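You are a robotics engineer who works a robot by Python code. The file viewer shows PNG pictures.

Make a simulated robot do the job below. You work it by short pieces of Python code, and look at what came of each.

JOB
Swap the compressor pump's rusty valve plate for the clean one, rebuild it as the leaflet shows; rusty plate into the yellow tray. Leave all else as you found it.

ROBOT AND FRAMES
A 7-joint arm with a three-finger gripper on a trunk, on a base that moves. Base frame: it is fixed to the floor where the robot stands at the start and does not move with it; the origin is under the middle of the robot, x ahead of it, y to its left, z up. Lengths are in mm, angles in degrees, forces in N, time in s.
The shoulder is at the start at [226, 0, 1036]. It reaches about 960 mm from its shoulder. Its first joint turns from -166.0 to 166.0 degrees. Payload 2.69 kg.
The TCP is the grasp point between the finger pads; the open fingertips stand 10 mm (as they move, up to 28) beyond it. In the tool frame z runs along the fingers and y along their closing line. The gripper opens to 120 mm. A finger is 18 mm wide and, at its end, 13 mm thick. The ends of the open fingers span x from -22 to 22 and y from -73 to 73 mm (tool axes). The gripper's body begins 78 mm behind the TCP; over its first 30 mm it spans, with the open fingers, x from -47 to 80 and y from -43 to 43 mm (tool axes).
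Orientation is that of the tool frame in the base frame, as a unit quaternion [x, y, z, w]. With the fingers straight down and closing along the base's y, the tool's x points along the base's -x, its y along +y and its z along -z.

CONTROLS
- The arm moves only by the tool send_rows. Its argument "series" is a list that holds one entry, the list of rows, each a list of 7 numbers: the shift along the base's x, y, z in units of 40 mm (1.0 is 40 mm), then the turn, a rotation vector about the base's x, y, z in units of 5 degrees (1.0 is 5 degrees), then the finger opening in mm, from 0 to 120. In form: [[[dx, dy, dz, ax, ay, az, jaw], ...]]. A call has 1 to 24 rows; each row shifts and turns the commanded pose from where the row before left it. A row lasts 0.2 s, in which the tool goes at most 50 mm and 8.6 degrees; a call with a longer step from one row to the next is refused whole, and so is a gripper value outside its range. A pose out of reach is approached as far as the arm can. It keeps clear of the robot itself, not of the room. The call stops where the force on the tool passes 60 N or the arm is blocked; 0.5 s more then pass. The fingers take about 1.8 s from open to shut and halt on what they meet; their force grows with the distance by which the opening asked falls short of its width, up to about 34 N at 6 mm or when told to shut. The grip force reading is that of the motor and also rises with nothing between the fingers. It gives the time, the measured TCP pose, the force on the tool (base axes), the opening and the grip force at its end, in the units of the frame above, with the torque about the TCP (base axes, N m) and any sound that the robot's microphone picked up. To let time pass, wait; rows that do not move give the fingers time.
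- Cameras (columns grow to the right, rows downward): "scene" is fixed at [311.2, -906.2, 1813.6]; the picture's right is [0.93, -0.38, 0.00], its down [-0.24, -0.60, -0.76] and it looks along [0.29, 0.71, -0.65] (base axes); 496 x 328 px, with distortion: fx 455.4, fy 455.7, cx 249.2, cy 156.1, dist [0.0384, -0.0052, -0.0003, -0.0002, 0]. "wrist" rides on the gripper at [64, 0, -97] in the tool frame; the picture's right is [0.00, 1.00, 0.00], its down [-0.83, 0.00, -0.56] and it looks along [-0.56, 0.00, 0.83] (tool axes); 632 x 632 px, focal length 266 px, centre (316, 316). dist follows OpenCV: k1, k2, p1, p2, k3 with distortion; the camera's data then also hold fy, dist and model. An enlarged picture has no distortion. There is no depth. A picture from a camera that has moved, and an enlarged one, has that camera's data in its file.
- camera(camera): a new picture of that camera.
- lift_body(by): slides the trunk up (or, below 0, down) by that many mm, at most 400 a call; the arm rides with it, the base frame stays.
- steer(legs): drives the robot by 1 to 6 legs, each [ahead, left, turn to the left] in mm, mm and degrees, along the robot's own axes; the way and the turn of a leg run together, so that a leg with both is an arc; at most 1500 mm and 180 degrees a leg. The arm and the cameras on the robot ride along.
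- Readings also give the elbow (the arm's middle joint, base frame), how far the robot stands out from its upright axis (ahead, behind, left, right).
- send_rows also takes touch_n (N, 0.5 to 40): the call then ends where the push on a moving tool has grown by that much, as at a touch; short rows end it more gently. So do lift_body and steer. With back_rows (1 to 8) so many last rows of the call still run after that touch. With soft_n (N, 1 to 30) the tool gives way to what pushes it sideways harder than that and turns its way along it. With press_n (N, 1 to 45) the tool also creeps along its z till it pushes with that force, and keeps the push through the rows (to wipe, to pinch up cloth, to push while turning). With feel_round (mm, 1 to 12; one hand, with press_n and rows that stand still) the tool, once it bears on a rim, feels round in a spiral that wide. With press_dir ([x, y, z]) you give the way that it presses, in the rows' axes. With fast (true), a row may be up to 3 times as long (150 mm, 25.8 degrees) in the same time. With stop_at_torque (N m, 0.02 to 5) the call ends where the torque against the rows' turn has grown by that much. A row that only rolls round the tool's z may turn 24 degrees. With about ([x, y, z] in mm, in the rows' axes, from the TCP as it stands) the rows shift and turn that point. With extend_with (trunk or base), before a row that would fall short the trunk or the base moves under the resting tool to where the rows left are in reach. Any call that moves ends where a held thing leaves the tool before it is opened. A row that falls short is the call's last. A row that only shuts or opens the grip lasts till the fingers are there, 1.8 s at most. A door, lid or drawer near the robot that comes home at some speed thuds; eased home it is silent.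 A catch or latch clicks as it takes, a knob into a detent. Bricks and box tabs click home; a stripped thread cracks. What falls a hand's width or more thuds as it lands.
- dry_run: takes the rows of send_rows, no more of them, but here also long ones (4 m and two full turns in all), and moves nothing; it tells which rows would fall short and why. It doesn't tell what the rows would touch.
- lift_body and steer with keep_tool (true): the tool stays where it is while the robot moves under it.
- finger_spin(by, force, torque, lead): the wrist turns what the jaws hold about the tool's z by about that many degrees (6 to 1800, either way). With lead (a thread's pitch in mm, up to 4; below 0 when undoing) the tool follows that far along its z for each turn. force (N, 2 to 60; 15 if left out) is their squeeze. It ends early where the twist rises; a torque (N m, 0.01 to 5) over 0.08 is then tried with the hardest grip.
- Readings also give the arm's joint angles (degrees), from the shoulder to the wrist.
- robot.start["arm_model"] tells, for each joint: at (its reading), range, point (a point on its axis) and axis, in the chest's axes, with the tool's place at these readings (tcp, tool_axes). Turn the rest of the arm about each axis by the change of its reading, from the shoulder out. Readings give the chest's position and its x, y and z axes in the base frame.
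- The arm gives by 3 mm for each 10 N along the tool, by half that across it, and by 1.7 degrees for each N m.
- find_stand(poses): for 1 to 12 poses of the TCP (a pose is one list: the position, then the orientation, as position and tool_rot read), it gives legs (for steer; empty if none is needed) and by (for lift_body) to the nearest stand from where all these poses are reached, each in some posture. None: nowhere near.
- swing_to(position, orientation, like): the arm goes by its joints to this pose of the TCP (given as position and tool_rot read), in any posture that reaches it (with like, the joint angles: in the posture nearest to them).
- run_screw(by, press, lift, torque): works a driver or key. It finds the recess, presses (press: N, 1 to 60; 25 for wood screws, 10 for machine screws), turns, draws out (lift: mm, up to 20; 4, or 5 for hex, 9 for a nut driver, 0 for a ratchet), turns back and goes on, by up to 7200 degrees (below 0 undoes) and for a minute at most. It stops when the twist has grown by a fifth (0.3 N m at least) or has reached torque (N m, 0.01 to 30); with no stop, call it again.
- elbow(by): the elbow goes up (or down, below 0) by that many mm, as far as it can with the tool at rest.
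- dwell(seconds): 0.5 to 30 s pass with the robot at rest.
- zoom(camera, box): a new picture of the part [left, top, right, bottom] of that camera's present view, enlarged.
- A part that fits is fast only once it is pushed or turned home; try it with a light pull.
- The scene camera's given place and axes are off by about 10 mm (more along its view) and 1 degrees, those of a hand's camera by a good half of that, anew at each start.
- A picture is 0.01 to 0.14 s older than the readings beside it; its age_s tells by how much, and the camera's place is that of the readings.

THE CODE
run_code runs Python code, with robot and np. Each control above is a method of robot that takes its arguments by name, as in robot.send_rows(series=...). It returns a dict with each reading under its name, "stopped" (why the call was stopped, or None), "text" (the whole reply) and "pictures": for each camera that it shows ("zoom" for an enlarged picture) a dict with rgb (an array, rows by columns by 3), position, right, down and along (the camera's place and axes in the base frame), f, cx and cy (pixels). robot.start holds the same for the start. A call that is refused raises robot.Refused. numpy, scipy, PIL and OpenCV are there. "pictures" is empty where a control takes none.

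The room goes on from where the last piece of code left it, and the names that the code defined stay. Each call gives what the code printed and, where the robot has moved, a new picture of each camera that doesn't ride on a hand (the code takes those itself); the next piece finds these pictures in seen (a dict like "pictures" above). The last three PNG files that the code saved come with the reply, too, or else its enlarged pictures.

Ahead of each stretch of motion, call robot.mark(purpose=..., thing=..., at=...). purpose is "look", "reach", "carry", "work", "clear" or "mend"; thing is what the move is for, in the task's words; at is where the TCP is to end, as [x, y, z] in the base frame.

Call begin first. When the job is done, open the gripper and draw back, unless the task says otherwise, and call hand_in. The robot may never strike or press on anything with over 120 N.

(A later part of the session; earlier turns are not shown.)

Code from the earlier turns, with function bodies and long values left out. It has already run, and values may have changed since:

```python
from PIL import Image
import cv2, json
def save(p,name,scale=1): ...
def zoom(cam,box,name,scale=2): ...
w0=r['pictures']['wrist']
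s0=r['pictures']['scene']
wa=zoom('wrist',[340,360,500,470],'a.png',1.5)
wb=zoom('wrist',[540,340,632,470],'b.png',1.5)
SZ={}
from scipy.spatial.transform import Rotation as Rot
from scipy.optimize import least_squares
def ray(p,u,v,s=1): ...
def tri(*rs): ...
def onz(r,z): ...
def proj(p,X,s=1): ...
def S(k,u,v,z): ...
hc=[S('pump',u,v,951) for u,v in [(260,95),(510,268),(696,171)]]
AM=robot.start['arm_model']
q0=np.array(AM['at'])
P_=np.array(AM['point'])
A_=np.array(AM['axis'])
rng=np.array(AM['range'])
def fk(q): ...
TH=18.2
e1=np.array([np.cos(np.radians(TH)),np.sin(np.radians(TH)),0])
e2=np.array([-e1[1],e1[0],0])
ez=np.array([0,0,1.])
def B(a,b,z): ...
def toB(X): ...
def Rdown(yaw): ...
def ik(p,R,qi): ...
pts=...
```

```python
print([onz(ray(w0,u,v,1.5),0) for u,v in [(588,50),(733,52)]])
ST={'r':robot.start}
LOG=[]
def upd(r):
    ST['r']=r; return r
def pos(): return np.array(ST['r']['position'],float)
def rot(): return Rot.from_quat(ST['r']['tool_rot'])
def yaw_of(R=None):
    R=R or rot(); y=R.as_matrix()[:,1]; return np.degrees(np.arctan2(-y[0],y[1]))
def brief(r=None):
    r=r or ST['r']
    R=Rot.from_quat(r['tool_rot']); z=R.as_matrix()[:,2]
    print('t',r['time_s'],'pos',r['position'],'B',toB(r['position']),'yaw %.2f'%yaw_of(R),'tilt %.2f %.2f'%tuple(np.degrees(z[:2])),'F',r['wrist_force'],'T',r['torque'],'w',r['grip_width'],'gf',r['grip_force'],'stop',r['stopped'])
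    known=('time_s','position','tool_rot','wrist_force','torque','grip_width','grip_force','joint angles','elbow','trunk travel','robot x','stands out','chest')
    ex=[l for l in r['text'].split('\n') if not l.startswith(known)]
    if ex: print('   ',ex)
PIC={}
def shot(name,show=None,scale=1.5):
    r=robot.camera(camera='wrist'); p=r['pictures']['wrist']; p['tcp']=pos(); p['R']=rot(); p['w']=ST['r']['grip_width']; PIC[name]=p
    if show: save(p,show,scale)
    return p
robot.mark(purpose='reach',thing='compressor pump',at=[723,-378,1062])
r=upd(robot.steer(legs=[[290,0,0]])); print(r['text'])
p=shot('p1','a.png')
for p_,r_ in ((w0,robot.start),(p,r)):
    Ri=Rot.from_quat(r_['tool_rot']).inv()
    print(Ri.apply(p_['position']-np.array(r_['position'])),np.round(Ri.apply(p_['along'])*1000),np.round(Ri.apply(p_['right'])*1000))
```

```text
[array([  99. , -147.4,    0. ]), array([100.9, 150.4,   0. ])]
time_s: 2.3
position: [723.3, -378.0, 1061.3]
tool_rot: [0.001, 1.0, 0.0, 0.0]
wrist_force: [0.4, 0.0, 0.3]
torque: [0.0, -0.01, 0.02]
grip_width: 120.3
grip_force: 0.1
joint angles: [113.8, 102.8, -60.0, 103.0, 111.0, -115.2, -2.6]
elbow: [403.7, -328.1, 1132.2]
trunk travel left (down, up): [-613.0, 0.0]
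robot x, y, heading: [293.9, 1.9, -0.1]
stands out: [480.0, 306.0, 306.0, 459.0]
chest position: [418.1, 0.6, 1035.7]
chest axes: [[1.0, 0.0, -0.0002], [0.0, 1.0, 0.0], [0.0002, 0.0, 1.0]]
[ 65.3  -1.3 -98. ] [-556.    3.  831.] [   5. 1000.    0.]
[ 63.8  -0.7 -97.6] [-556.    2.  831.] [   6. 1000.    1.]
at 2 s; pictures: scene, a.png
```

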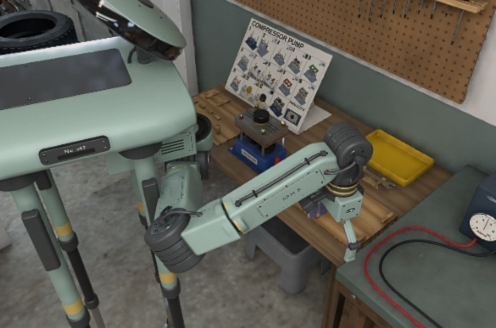

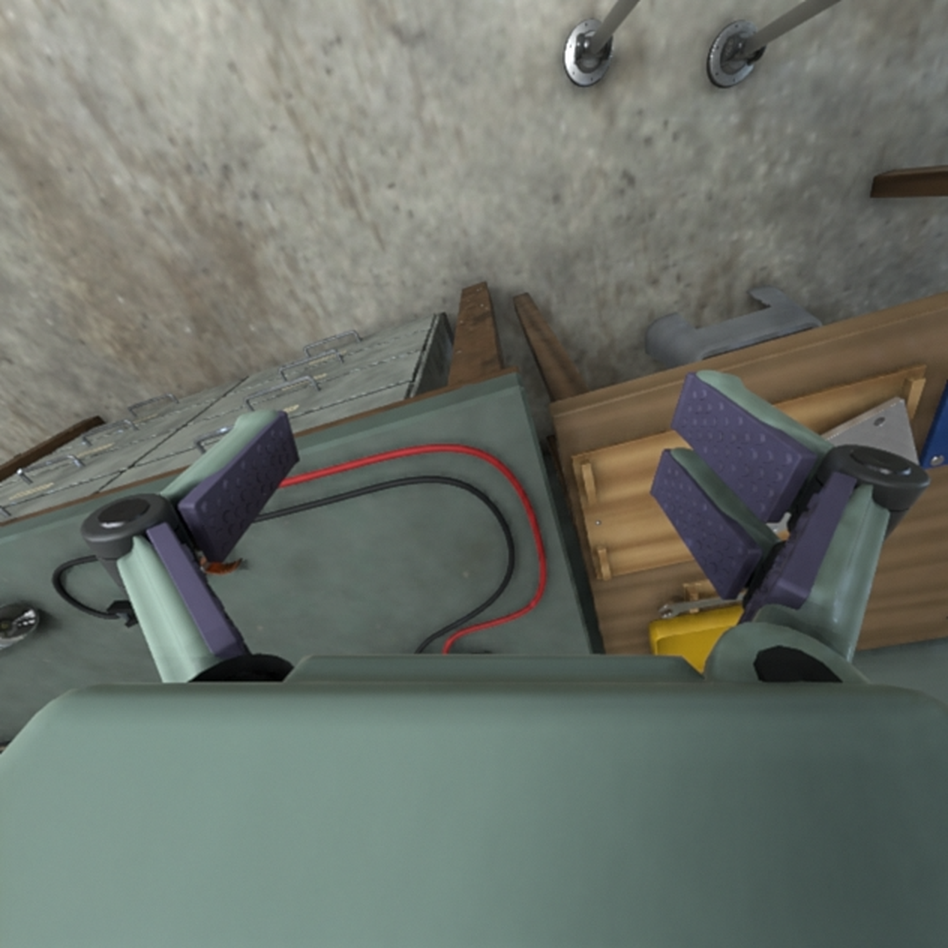

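```python
CMD={'p':np.array([724.0,-378.0,1061.5]),'R':Rdown(0.0),'j':120.0}
def plan(wps,vmax=45.,wmax=8.0,p0=None,R0=None,j0=None,ease=True,blend=0.0):
    """wps: list of (pos, yaw|Rotation|None, jaw|None). polyline, evenly timed; returns rows and end pose"""
    p=CMD['p'].copy() if p0 is None else np.array(p0,float); R=CMD['R'] if R0 is None else R0; j=CMD['j'] if j0 is None else j0
    Ps=[p];Rs=[R];Js=[j];T=[0.]
    for w in wps:
        pn=np.array(w[0],float); Rn=Rs[-1] if (len(w)<2 or w[1] is None) else (w[1] if isinstance(w[1],Rot) else Rdown(w[1]))
        jn=Js[-1] if (len(w)<3 or w[2] is None) else float(w[2])
        v=w[3] if len(w)>3 else vmax
        d=max(np.linalg.norm(pn-Ps[-1])/v,np.degrees((Rn*Rs[-1].inv()).magnitude())/wmax,abs(jn-Js[-1])/14.,1e-6)
        Ps.append(pn);Rs.append(Rn);Js.append(jn);T.append(T[-1]+d)
    tot=T[-1]
    if ease and tot>2:
        n=int(np.ceil(tot+1)); wts=np.ones(n); wts[0]=wts[-1]=0.5
    else:
        n=max(1,int(np.ceil(tot-1e-6))); wts=np.ones(n)
    ts=np.cumsum(wts)/wts.sum()*tot
    rows=[];pp=p;RR=R
    for t in ts:
        i=min(max(np.searchsorted(T,t-1e-9)-1,0),len(T)-2); f=np.clip((t-T[i])/(T[i+1]-T[i]),0,1)
        pn=Ps[i]+f*(Ps[i+1]-Ps[i]); Rn=Rot.from_rotvec((Rs[i+1]*Rs[i].inv()).as_rotvec()*f)*Rs[i]; jn=Js[i]+f*(Js[i+1]-Js[i])
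        rows.append([float(x) for x in np.r_[(pn-pp)/40,np.degrees((Rn*RR.inv()).as_rotvec())/5,np.clip(jn,0,120)]]); pp=pn;RR=Rn
    return rows,(Ps[-1],Rs[-1],Js[-1])
def resync():
    CMD['p']=pos(); CMD['R']=rot()
def send(rows,quiet=False,**kw):
    for k in range(0,len(rows),24):
        ch=rows[k:k+24]
        r=upd(robot.send_rows(series=[ch],**kw))
        for row in ch:
            CMD['p']=CMD['p']+np.array(row[:3])*40; CMD['R']=Rot.from_rotvec(np.radians(np.array(row[3:6])*5))*CMD['R']; CMD['j']=row[6]
        if r['stopped'] or any(k_ in kw for k_ in('press_n','soft_n')):
            resync()
            if r['stopped']: break
    LOG.append((r['time_s'],pos()-CMD['p']))
    if not quiet:
        brief(r); print('    meas-cmd',pos()-CMD['p'],'q',r['joint angles'])
    return r
def move(wps,vmax=45.,wmax=8.0,ease=True,quiet=False,**kw):
    rows,_=plan(wps,vmax,wmax,ease=ease); return send(rows,quiet=quiet,**kw)
def dry(wps,**kw):
    rows,_=plan(wps,**kw); print(len(rows),robot.dry_run(series=[rows[:24]])['text'])
dry([(B(800,-290,1040),TH),(B(790,-150,1050),TH),(B(805,-80,1050),TH)])
robot.mark(purpose='reach',thing='filter cap',at=list(B(805,-80,1050)))
move([(B(800,-290,1045),TH)])
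p=shot('p2','a.png')
Ri=rot().inv(); print(Ri.apply(p['position']-pos()))
```

```text
15 every row is in reach
t 4.8 pos [850.1, -24.5, 1045.9] B [ 799.9 -288.8 1045.9] yaw 18.30 tilt -0.08 -0.24 F [0.2, 0.7, 0.3] T [0.02, -0.03, -0.05] w 120.3 gf 0.1 stop None
    ["joints allow a turn about the tool's z of: [10.0, -220.0]"]
    meas-cmd [-0.5  1.1  0.9] q [73.9, 113.2, -60.0, 121.4, 125.7, -101.0, 39.0]
[ 66.7  -1.6 -97.3]
at 5 s; pictures: scene, a.png
```

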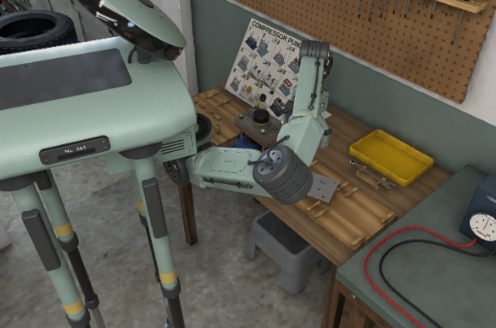

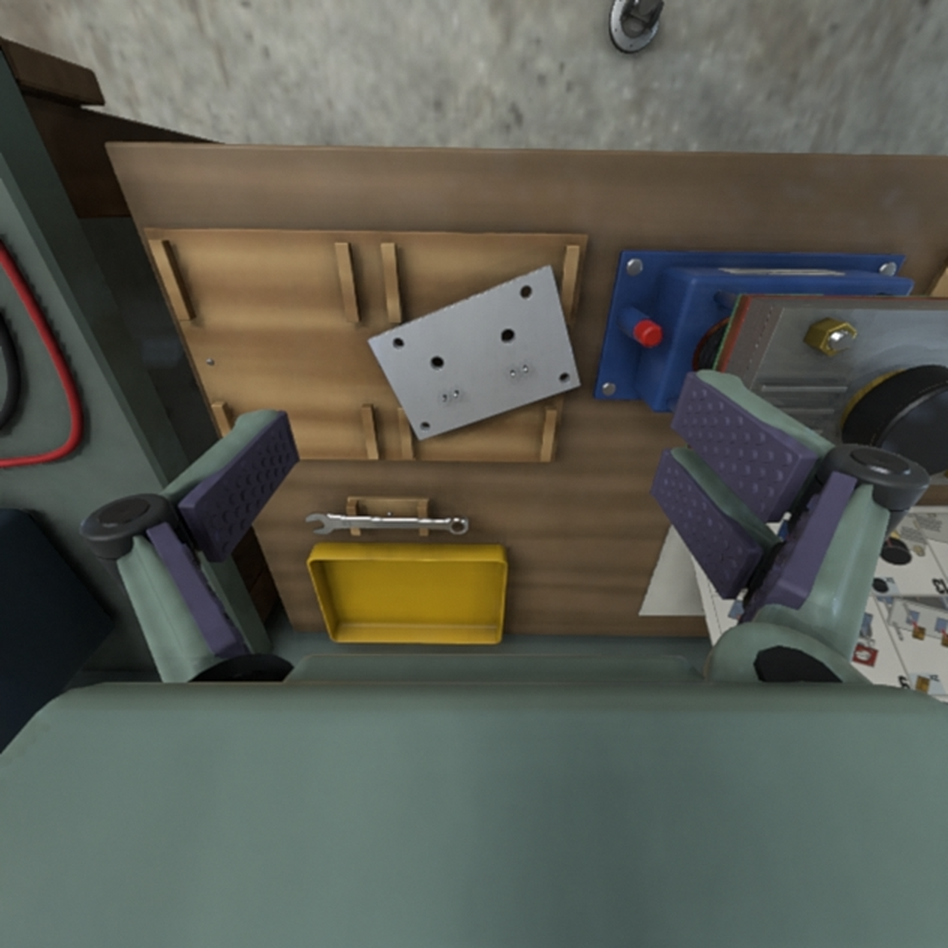

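```python
import time
def mosaic(name,k=4,rows=(0,3),cols=(0,4)):
    t=632//k
    big=np.zeros((632*(k if k!=4 else 3),632*k,3),np.uint8); base=None
    for i in range(*rows):
        for j in range(*cols):
            p=robot.zoom(camera='wrist',box=[j*t,i*t,(j+1)*t,(i+1)*t])['pictures']['zoom']
            big[i*632:(i+1)*632,j*632:(j+1)*632]=p['rgb']
            if base is None: base=dict(p); base['cx']=p['cx']+j*632; base['cy']=p['cy']+i*632
    base['rgb']=big; base['tcp']=pos(); base['R']=rot(); base['w']=ST['r']['grip_width']; base['cmd']=CMD['p'].copy(); base['cmdR']=CMD['R']; base['q']=ST['r']['joint angles']
    PIC[name]=base; return base
t0=time.time(); m=mosaic('m2'); print(time.time()-t0,{k:v for k,v in m.items() if k!='rgb'})
def crop(p,box,name,scale=1.0,grid=None,marks=None):
    from PIL import ImageDraw
    im=Image.fromarray(p['rgb']).crop(box); im=im.resize((int(im.width*scale),int(im.height*scale)),Image.BICUBIC)
    d=ImageDraw.Draw(im)
    if grid:
        for x in range((box[0]//grid+1)*grid,box[2],grid):
            d.line([((x-box[0])*scale,0),((x-box[0])*scale,8)],fill=(255,255,0)); d.text(((x-box[0])*scale+2,8),str(x),fill=(255,255,0))
        for y in range((box[1]//grid+1)*grid,box[3],grid):
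            d.line([(0,(y-box[1])*scale),(8,(y-box[1])*scale)],fill=(255,255,0)); d.text((10,(y-box[1])*scale-5),str(y),fill=(255,255,0))
    if marks is not None:
        for u,v in marks:
            x=(u-box[0])*scale;y=(v-box[1])*scale
            d.line([(x-5,y),(x+5,y)],fill=(255,0,255)); d.line([(x,y-5),(x,y+5)],fill=(255,0,255))
    im.save(name)
crop(m,(900,600,1900,1300),'a.png',1.2,100)
crop(m,(1600,600,2528,1400),'b.png',1.2,100)
for y in (-72,108): dry([(CMD['p'],y)])
```

```text
6.491344213485718 {'position': array([ 787.4,  -46.5, 1143.4]), 'right': array([-0.3,  0.9, -0. ]), 'down': array([0.8, 0.3, 0.6]), 'along': array([ 0.5,  0.2, -0.8]), 'f': 1062.2, 'cx': 1264.0, 'cy': 1264.0, 'age_s': 0.072, 'tcp': array([ 850.1,  -24.5, 1045.9]), 'R': Rotation.from_matrix(array([[-0.9, -0.3, -0. ],
                            [-0.3,  0.9, -0. ],
                            [ 0. , -0. , -1. ]])), 'w': 120.3, 'cmd': array([ 850.6,  -25.6, 1045. ]), 'cmdR': Rotation.from_matrix(array([[-0.9, -0.3,  0. ],
                            [-0.3,  0.9,  0. ],
                            [-0. ,  0. , -1. ]])), 'q': [73.9, 113.2, -60.0, 121.4, 125.7, -101.0, 39.0]}
13 every row is in reach
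13 every row is in reach
at 5 s; pictures: scene, a.png, b.png
```

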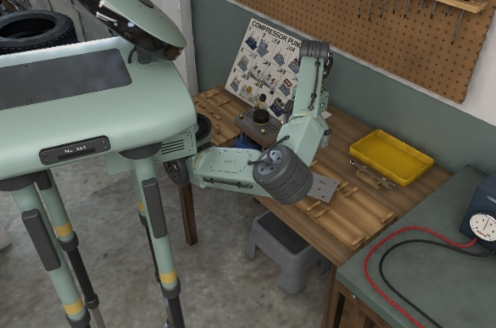

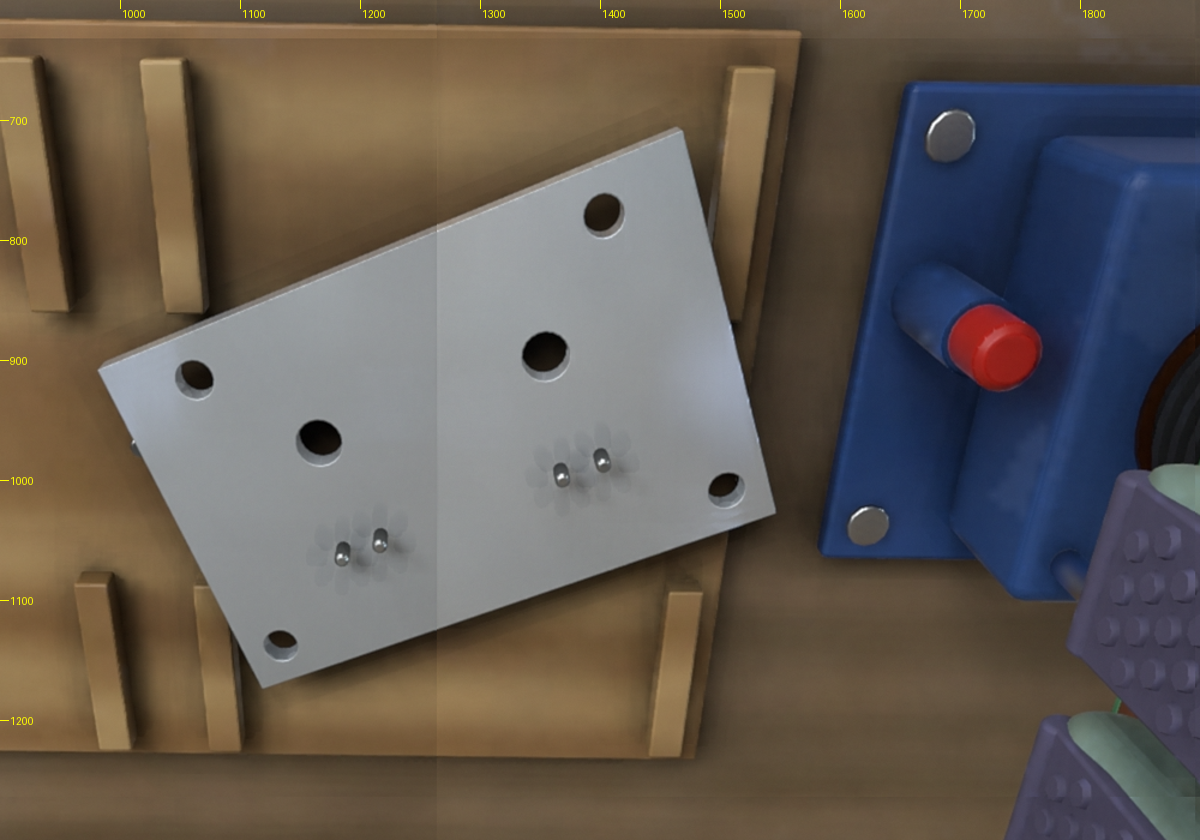

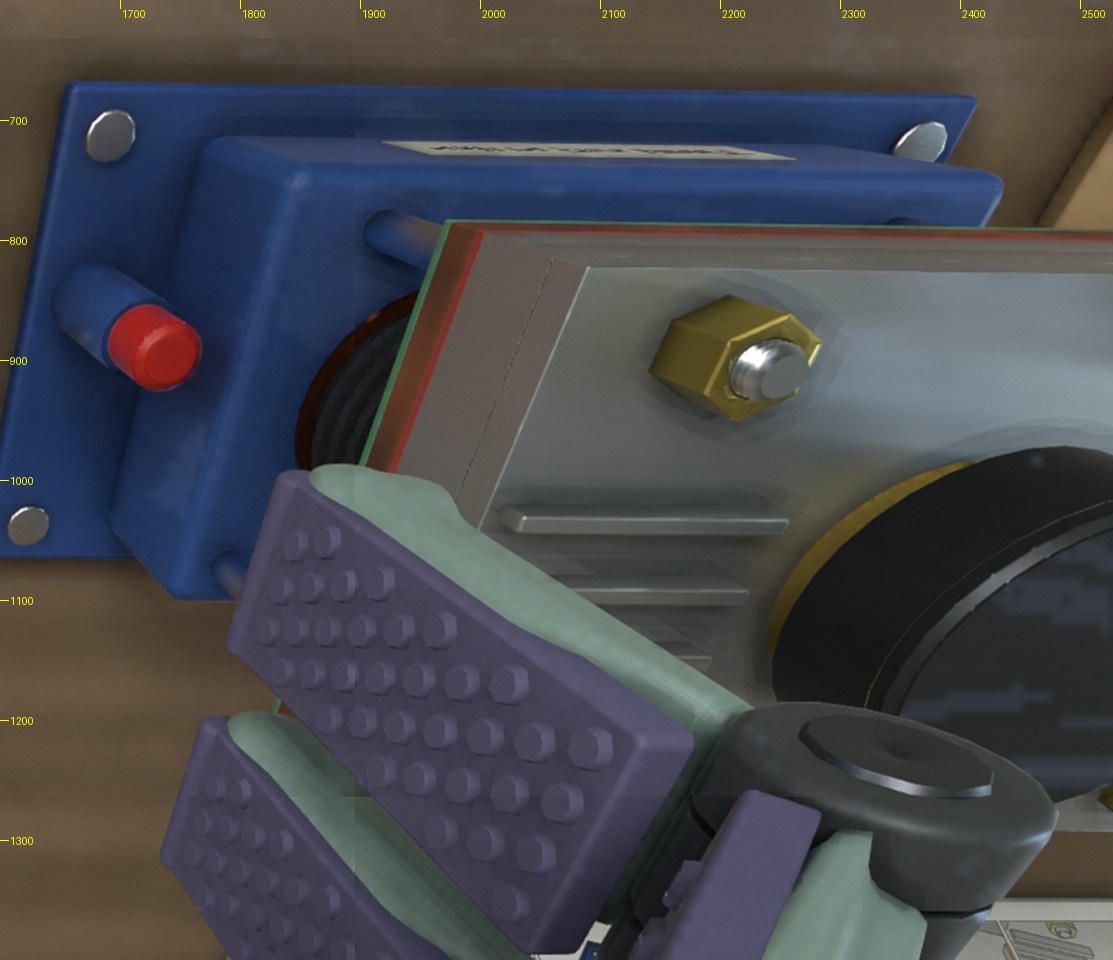

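```python
move([(B(803,-82,1050),TH)])
m=mosaic('m3'); crop(m,(0,0,2528,1896),'a.png',0.5,200); crop(m,(700,650,1900,1500),'b.png',1.1,100)
print(rot().inv().apply(m['position']-pos()),CMD['R'].inv().apply(m['position']-CMD['p']))
```

```text
t 6.5 pos [789.4, 172.8, 1051.1] B [ 803.9  -82.4 1051.1] yaw 18.30 tilt 0.15 -0.21 F [0.4, 0.3, -0.4] T [0.0, -0.01, 0.0] w 120.3 gf 0.0 stop None
    ["joints allow a turn about the tool's z of: [100.0, -250.0]"]
    meas-cmd [ 1.  -0.1  1.1] q [39.3, 115.1, -58.9, 122.5, 128.1, -99.8, 75.4]
[ 64.5  -0.9 -97.4] [ 63.8  -1.  -98.4]
at 6 s; pictures: scene, a.png, b.png
```

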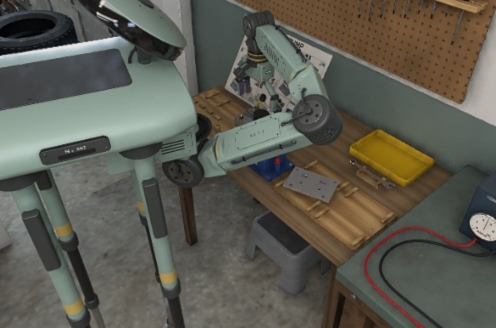

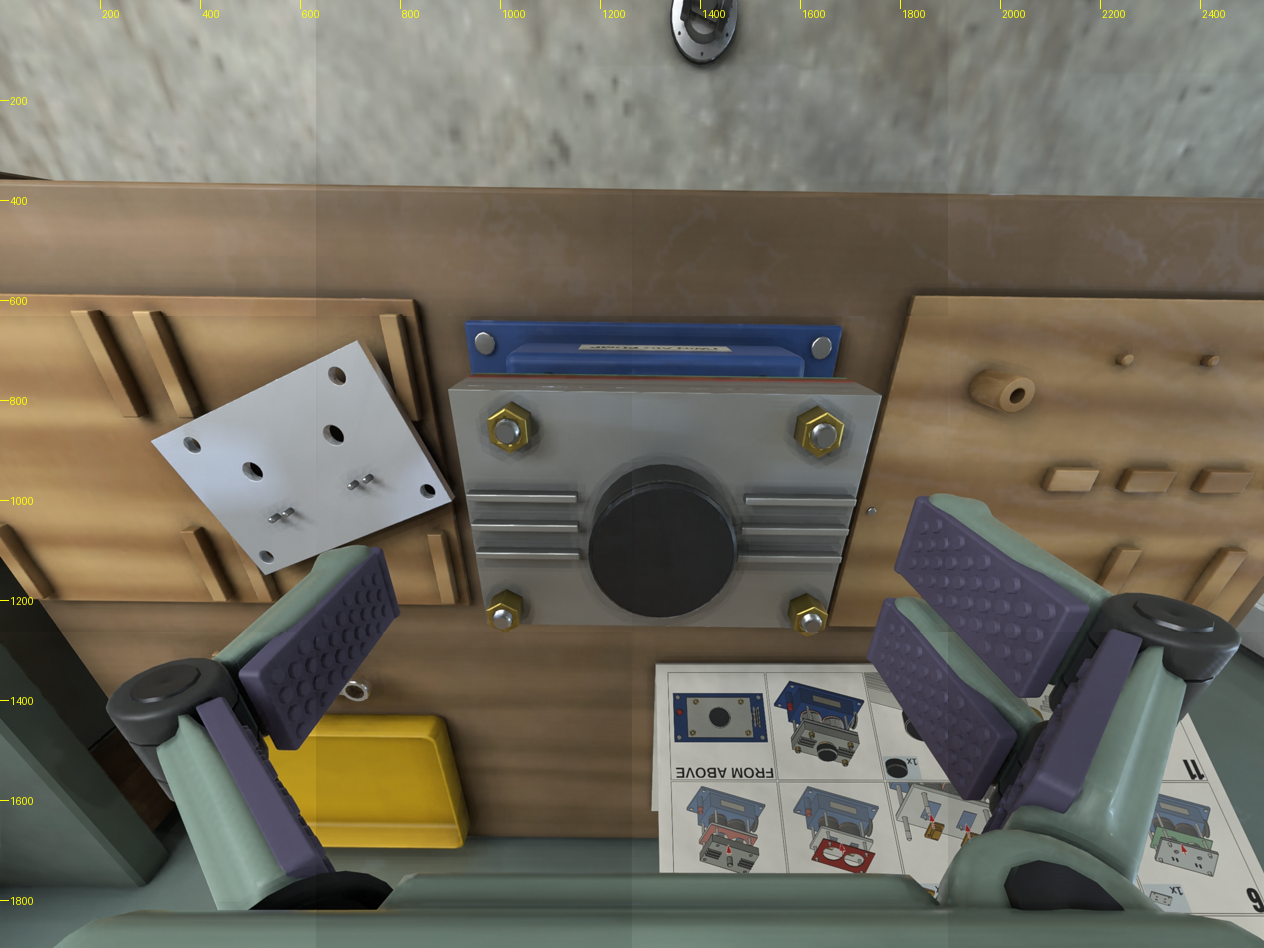

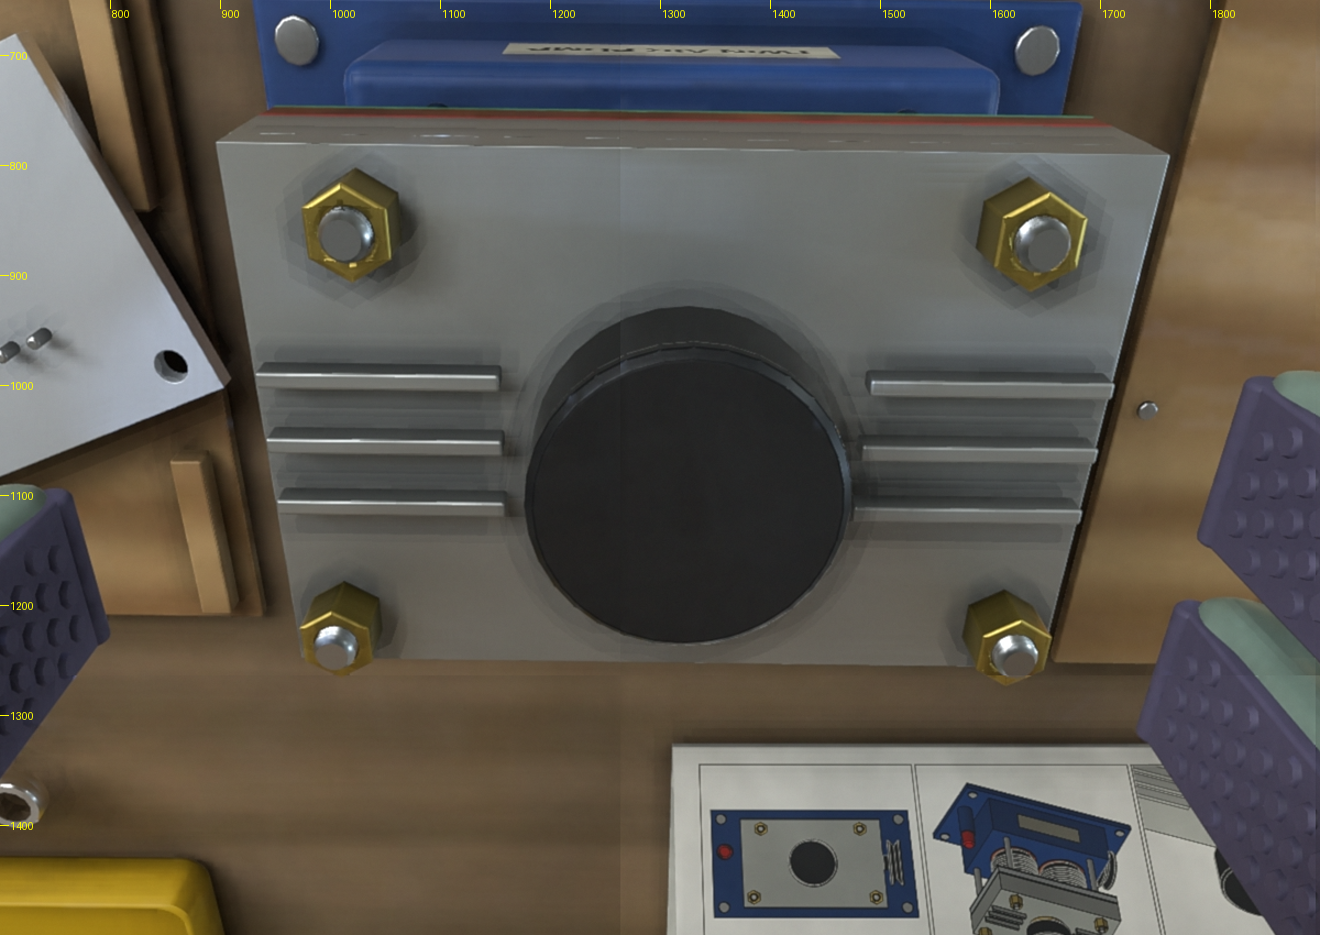

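```python
m3=PIC['m3']; m2=PIC['m2']
crop(m3,(100,550,1000,1250),'a.png',1.4,100); crop(m3,(1700,550,2528,1300),'b.png',1.4,100)
crop(m2,(350,550,1450,1750),'c.png',1.0,100)
```

```text
at 6 s; pictures: a.png, b.png, c.png
```

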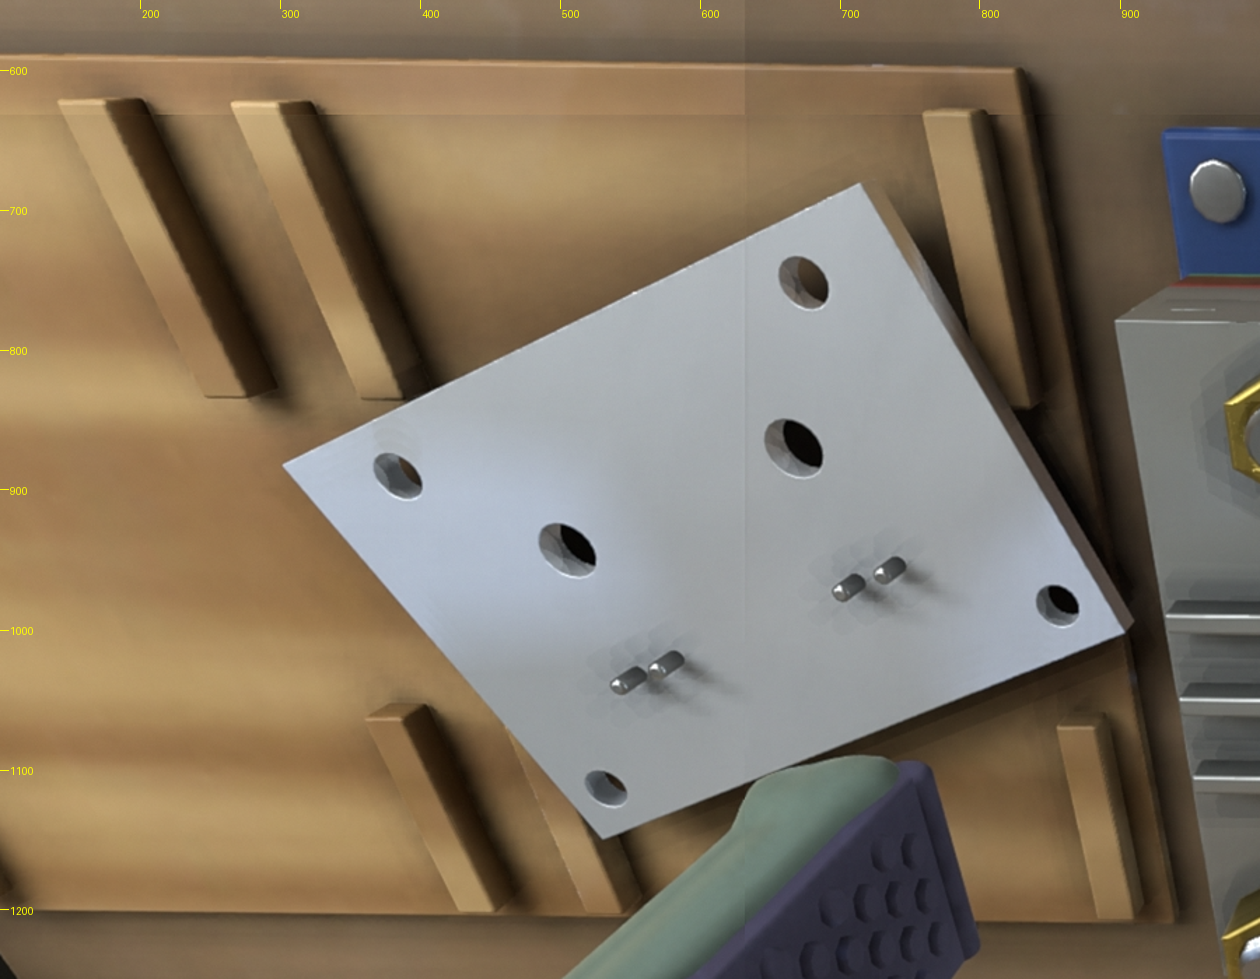

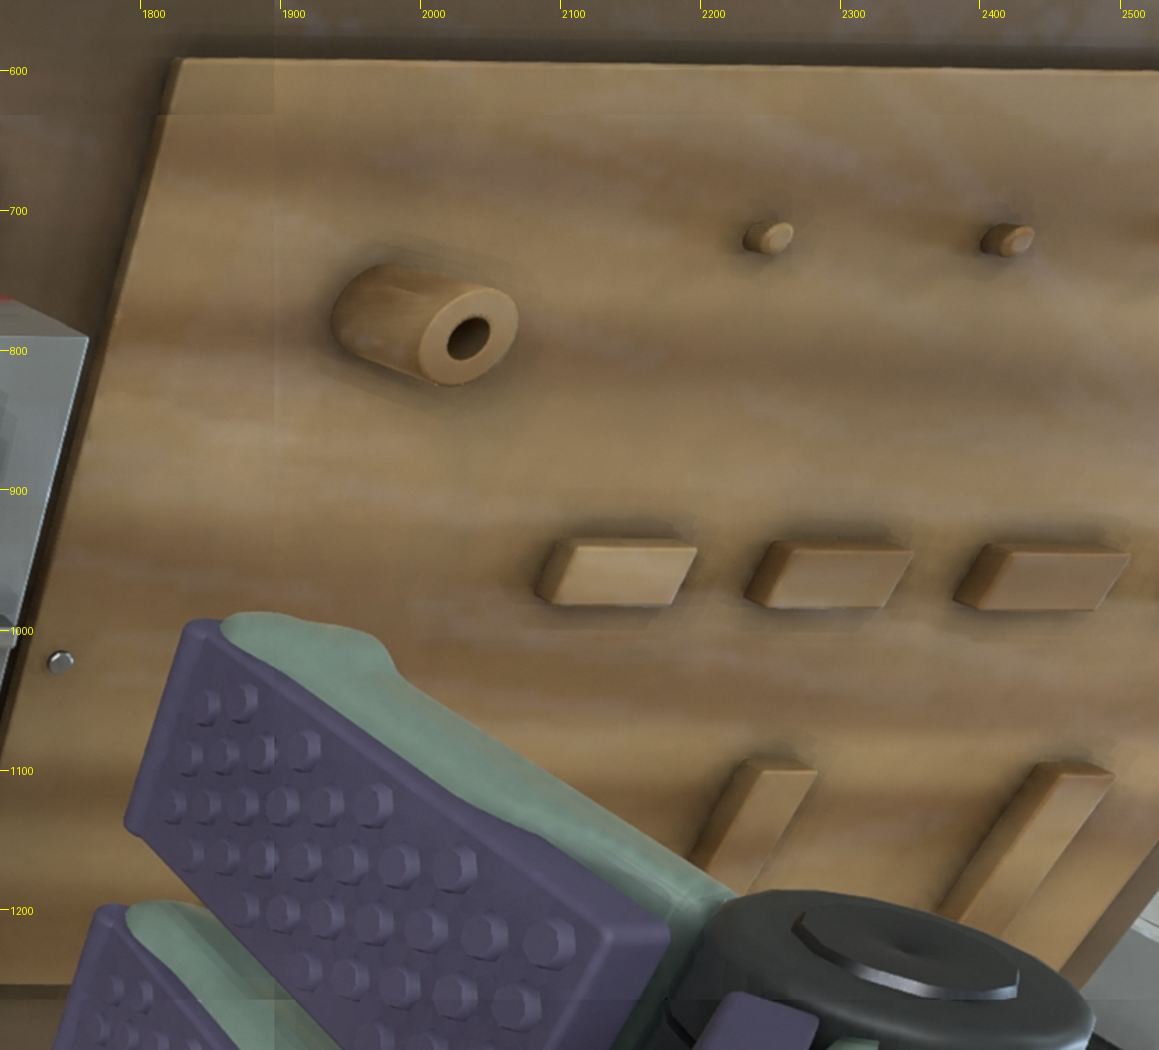

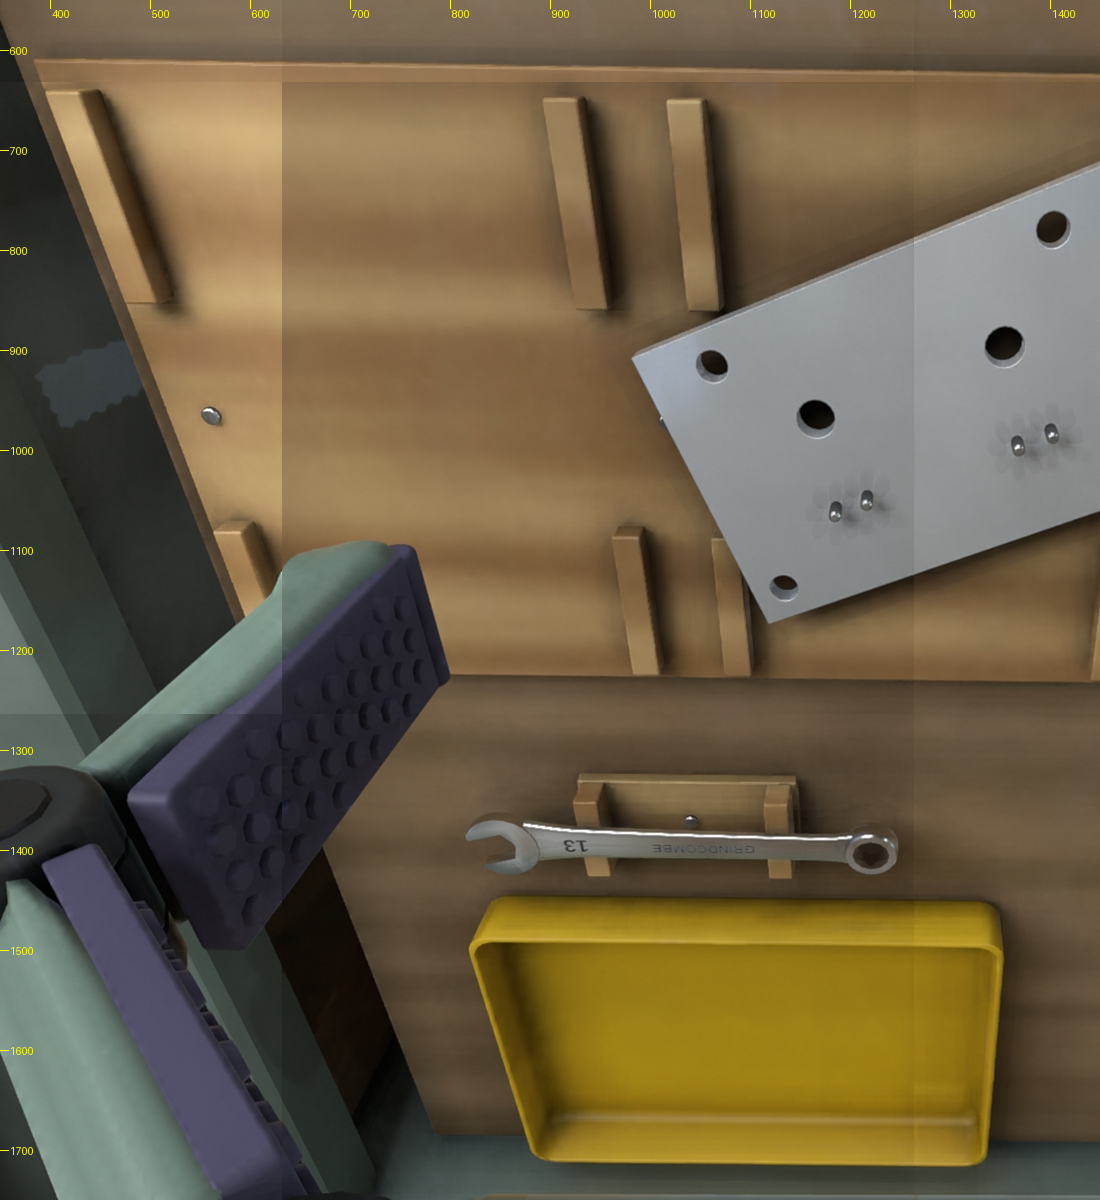

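```python
OBS=[]  # (pic, name, u, v, sigma)
def add(pic,org,s,d,sig=1.5):
    for k,(u,v) in d.items():
        OBS[:]=[o for o in OBS if not(o[0]==pic and o[1]==k)]
        OBS.append((pic,k,org[0]+u/s,org[1]+v/s,sig))
for k,v in SZ.items(): PIC['s_'+k]=v
add('m2',(900,600),1.2,dict(pcNR=(99,369),pcNL=(683,131),pcFL=(775,513),pcFR=(262,688),phNR=(194.5,379.5),phNL=(603.5,215.5),phFL=(726.5,489),phFR=(281,645.5),portR=(318.5,442.5),portL=(546,356),boltNR=(950.5,136),boltFR=(868,525),rbNL=(800,32),dip=(1000,353)))
add('m2',(1600,600),1.2,dict(boltNL=(921,143),hNR=(589,268),sNR=(786,376)))
add('m2',(350,550),1.0,dict(rbNR=(34,60),rscrew=(211,415),ring=(871,855),spscrew=(691,821)))
add('m3',(700,650),1.1,dict(boltNR=(296.5,41),boltNL=(1037,51),hNR=(217,142),hNL=(1169,155),sNR=(340,241),sNL=(1048,251),sFR=(333,654),sFL=(1020,664)))
add('m3',(100,550),1.4,dict(pcNR=(283,465),pcNL=(860,183),pcFL=(1125,632),pcFR=(603,839),phNR=(398,476),phNL=(804,283),phFL=(1058,606),phFR=(606,789),portR=(567.5,550.5),portL=(794,448.5),rbNL=(1022,68)))
add('m3',(1700,550),1.4,dict(post=(469,338),peg0=(778,237),peg1=(1019,239),lbNR=(181,58),blk0=(628,575),blk1=(838,579),blk2=(1053,582)),2)
add('s_pump',(0,0),2,dict(hNL=(260,95),hNR=(510,268),hFR=(696,171),sNL=(313,79),sNR=(494,200),sFR=(659,136),boltNL=(236,348),boltNR=(538,581),boltFR=(716,476),dip=(606,430),post=(124,166),lbNR=(124,327)),1.0)
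add('s_plate',(0,0),2,dict(pcFL=(329,106),pcNL=(211,276),pcNR=(636,428),pcFR=(740,244),phFL=(344,132),phNL=(283,275),phNR=(585,383),phFR=(697,252),portL=(376,250),portR=(548,310),rbNL=(113,296),ring=(860,58)),1.0)
add('s_left',(0,0),2,dict(peg3=(252,238),peg2=(330,298),peg1=(411,360),peg0=(495,425),blk3=(411,164),blk2=(491,221),blk1=(573,282),blk0=(658,344),post=(658,436)),1.0)
add('s_right',(0,0),2,dict(rbNR=(457,603),rscrew=(631,406)),1.0)
add('s_span',(0,0),2,dict(ring=(219,187),spscrew=(425,383)),1.0)
LEVEL=[['pcNR','pcNL','pcFL','pcFR','phNR','phNL','phFL','phFR','portR','portL'],['hNL','hNR','hFR','hFL'],['sNR','sNL','sFR','sFL'],['boltNR','boltNL','boltFR'],['rbNL','rbNR','lbNR'],['peg0','peg1','peg2','peg3'],['blk0','blk1','blk2','blk3']]
Rm0=Rot.from_matrix(np.array([[0,1,0],[-0.8312,0,-0.556],[-0.556,0,0.8312]]).T)  # cam->tool
tm0=np.array([64.5,-1.,-97.5])
def camR(p): return Rot.from_matrix(np.array([p['right'],p['down'],p['along']]).T)
for n in('p1','m2','m3'):
    p=PIC[n]; print(n,np.degrees((Rm0.inv()*p['R'].inv()*camR(p)).as_rotvec())*10)
PT={}; CAL={'R':Rm0,'t':tm0.copy()}; TOOL={}
EXTRA=[]
def bundle(verbose=True):
    names=sorted({o[1] for o in OBS}); cnt={n:len({(o[0] if not o[0].startswith('s_') else 's') for o in OBS if o[1]==n}) for n in names}
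    lev={n for g in LEVEL for n in g}
    names=[n for n in names if cnt[n]>=2 or n in lev]
    pics=sorted({o[0] for o in OBS if not o[0].startswith('s_')})
    obs=[o for o in OBS if o[1] in names]
    X0=[]
    for n in names:
        rs=[ray(PIC[o[0]],o[2],o[3]) for o in obs if o[1]==n]
        X0.append(PT[n] if n in PT else (tri(*rs)[0] if cnt[n]>=2 else onz(rs[0],850)))
    ni={n:i for i,n in enumerate(names)}; pi={n:i for i,n in enumerate(pics)}
    x0=np.r_[np.zeros(12+6*len(pics)),np.ravel(X0)]
    Rs0=camR(s0); ts0=np.array(s0['position'])
    byp={}
    for o in obs: byp.setdefault(o[0],[]).append(o)
    def unpack(x):
        Rm=Rm0*Rot.from_rotvec(np.radians(x[0:3])); tm=tm0+x[3:6]
        cams={'s':(Rs0*Rot.from_rotvec(np.radians(x[6:9])),ts0+x[9:12])}; tools={}
        for n,i in pi.items():
            d=x[12+6*i:18+6*i]; Rt=Rot.from_rotvec(np.radians(d[:3]))*PIC[n]['R']; tt=PIC[n]['tcp']+d[3:]
            tools[n]=(Rt,tt); cams[n]=(Rt*Rm,tt+Rt.apply(tm))
        return Rm,tm,cams,tools,x[12+6*len(pics):].reshape(-1,3)
    def f(x,rep=False):
        Rm,tm,cams,tools,X=unpack(x); res=[x[0:3]/0.5,x[3:6]/4,x[6:9]/1,x[9:12]/10]
        for n,i in pi.items():
            p=PIC[n]; d=x[12+6*i:18+6*i]; Rt,tt=tools[n]
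            res+=[d[:3]/0.15,d[3:]/0.7,(tt+Rt.apply(tm0)-p['position'])/0.7]
            if p.get('free',True): res+=[(tt-p['cmd'])/1.0,np.degrees((Rt*p['cmdR'].inv()).as_rotvec())/0.2]
        for pn,os_ in byp.items():
            p=PIC[pn]; Rc,tc=cams['s' if pn.startswith('s_') else pn]
            q=Rc.inv().apply(X[[ni[o[1]] for o in os_]]-tc)
            e=q[:,:2]/q[:,2:]*p['f']+[p['cx'],p['cy']]-np.array([o[2:4] for o in os_])
            res.append((e/np.array([o[4] for o in os_])[:,None]).ravel())
            if rep: print(pn,'rms %.2f'%np.sqrt((e**2).mean()),[(o[1],np.round(ee,1).tolist()) for o,ee in zip(os_,e) if np.abs(ee).max()>2*o[4]])
        for g in LEVEL:
            z=np.array([X[ni[n],2] for n in g if n in ni])
            if len(z)>1: res.append((z-z.mean())/0.1)
        for fn in EXTRA: res.append(np.atleast_1d(fn(Rm,tm,{n:X[i] for n,i in ni.items()})))
        return np.concatenate(res)
    s=least_squares(f,x0,loss='soft_l1',f_scale=2.0)
    Rm,tm,cams,tools,X=unpack(s.x)
    if verbose:
        f(s.x,True); cov=np.linalg.pinv(s.jac.T@s.jac); sd=np.sqrt(np.diag(cov))
        print('handeye',np.round(s.x[:6],2).tolist(),'sd',np.round(sd[:6],2).tolist(),'scene',np.round(s.x[6:12],2).tolist())
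        for n,i in pi.items(): print(n,np.round(s.x[12+6*i:18+6*i],2).tolist())
    CAL['R']=Rm;CAL['t']=tm;CAL['cams']=cams;TOOL.update(tools)
    for n,i in ni.items(): PT[n]=X[i]
bundle()
for n in PT: print(n,toB(PT[n]))
```

```text
p1 [ 0.3  1.4 -3.2]
m2 [ 0.2  2.1 -1.2]
m3 [ 0.9  0.7 -1.1]
m2 rms 0.50 []
m3 rms 0.59 []
s_pump rms 0.73 []
s_plate rms 0.52 []
s_left rms 0.36 []
s_right rms 0.51 []
s_span rms 0.47 []
handeye [-0.35, 0.07, -0.25, 1.01, -0.57, -0.94] sd [0.25, 0.16, 0.19, 3.84, 3.8, 3.83] scene [0.22, 0.17, 0.44, 4.99, 5.5, -6.14]
m2 [0.1, -0.09, -0.06, -0.56, -0.83, -0.09]
m3 [0.08, 0.06, 0.0, -0.22, 0.21, -0.36]
blk0 [848.3 201.5 808.3]
blk1 [848.8 250.8 808.3]
blk2 [849.3 301.  808.3]
blk3 [849.6 350.9 808.3]
boltFR [ 870.9 -170.1  803.8]
boltNL [773.7  24.2 803.8]
boltNR [ 772.9 -169.4  803.8]
dip [ 807.4 -170.5  863.9]
hFR [ 869.8 -149.   948.7]
hNL [773.5   3.  948.7]
hNR [ 772.8 -148.2  948.7]
lbNR [748.6  72.4 798.8]
pcFL [ 861.7 -200.8  817.8]
pcFR [ 916.7 -342.4  817.8]
pcNL [ 770.5 -235.9  817.8]
pcNR [ 825.2 -377.1  817.8]
peg0 [778.4 201.4 806.1]
peg1 [778.6 251.3 806.1]
peg2 [779.2 301.9 806.1]
peg3 [779.7 351.8 806.1]
phFL [ 855.4 -214.7  817.8]
phFR [ 902.6 -336.   817.8]
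phNL [ 788.5 -252.4  817.8]
phNR [ 827.5 -353.1  817.8]
portL [ 821.  -264.4  817.8]
portR [ 843.5 -322.3  817.8]
post [792.9 126.  835.9]
rbNL [ 752.  -207.2  798.8]
rbNR [ 750.  -536.7  798.8]
ring [1021.8 -308.   820.5]
rscrew [ 849.5 -523.2  800.4]
sFL [860.   -8.  964.8]
sFR [ 859.  -137.9  964.8]
sNL [784.3 -18.8 964.8]
sNR [ 783.5 -126.7  964.8]
spscrew [1021.2 -384.3  800.3]
at 6 s; pictures: none, as the robot has not moved
```

```python
crop(m3,(600,1040,860,1300),'a.png',4,20); crop(m3,(1700,960,2000,1360),'b.png',3,20)
def tray_(p,u,v):
    d=CAL['R'].apply([(u-p['cx'])/p['f'],(v-p['cy'])/p['f'],1]); return CAL['t'].copy(),d/np.linalg.norm(d)
def ony(r,y): o,d=r; return o+d*(y-o[1])/d[1]
for u,v,y in [(766,1093,-60.15),(799,1230,-60.15),(1835,994,60.15),(1790,1140,60.15),(1772,1199,60.15),(1734,1317,60.15)]:
    print(ony(tray_(m3,u,v),y))
```

```text
[ 11.8 -60.1  16.3]
[ -6.4 -60.1  14.9]
[25.5 60.1 13.1]
[ 8.  60.1 12.8]
[ 0.  60.1 12.7]
[-18.   60.1  12.9]
at 6 s; pictures: a.png, b.png
```

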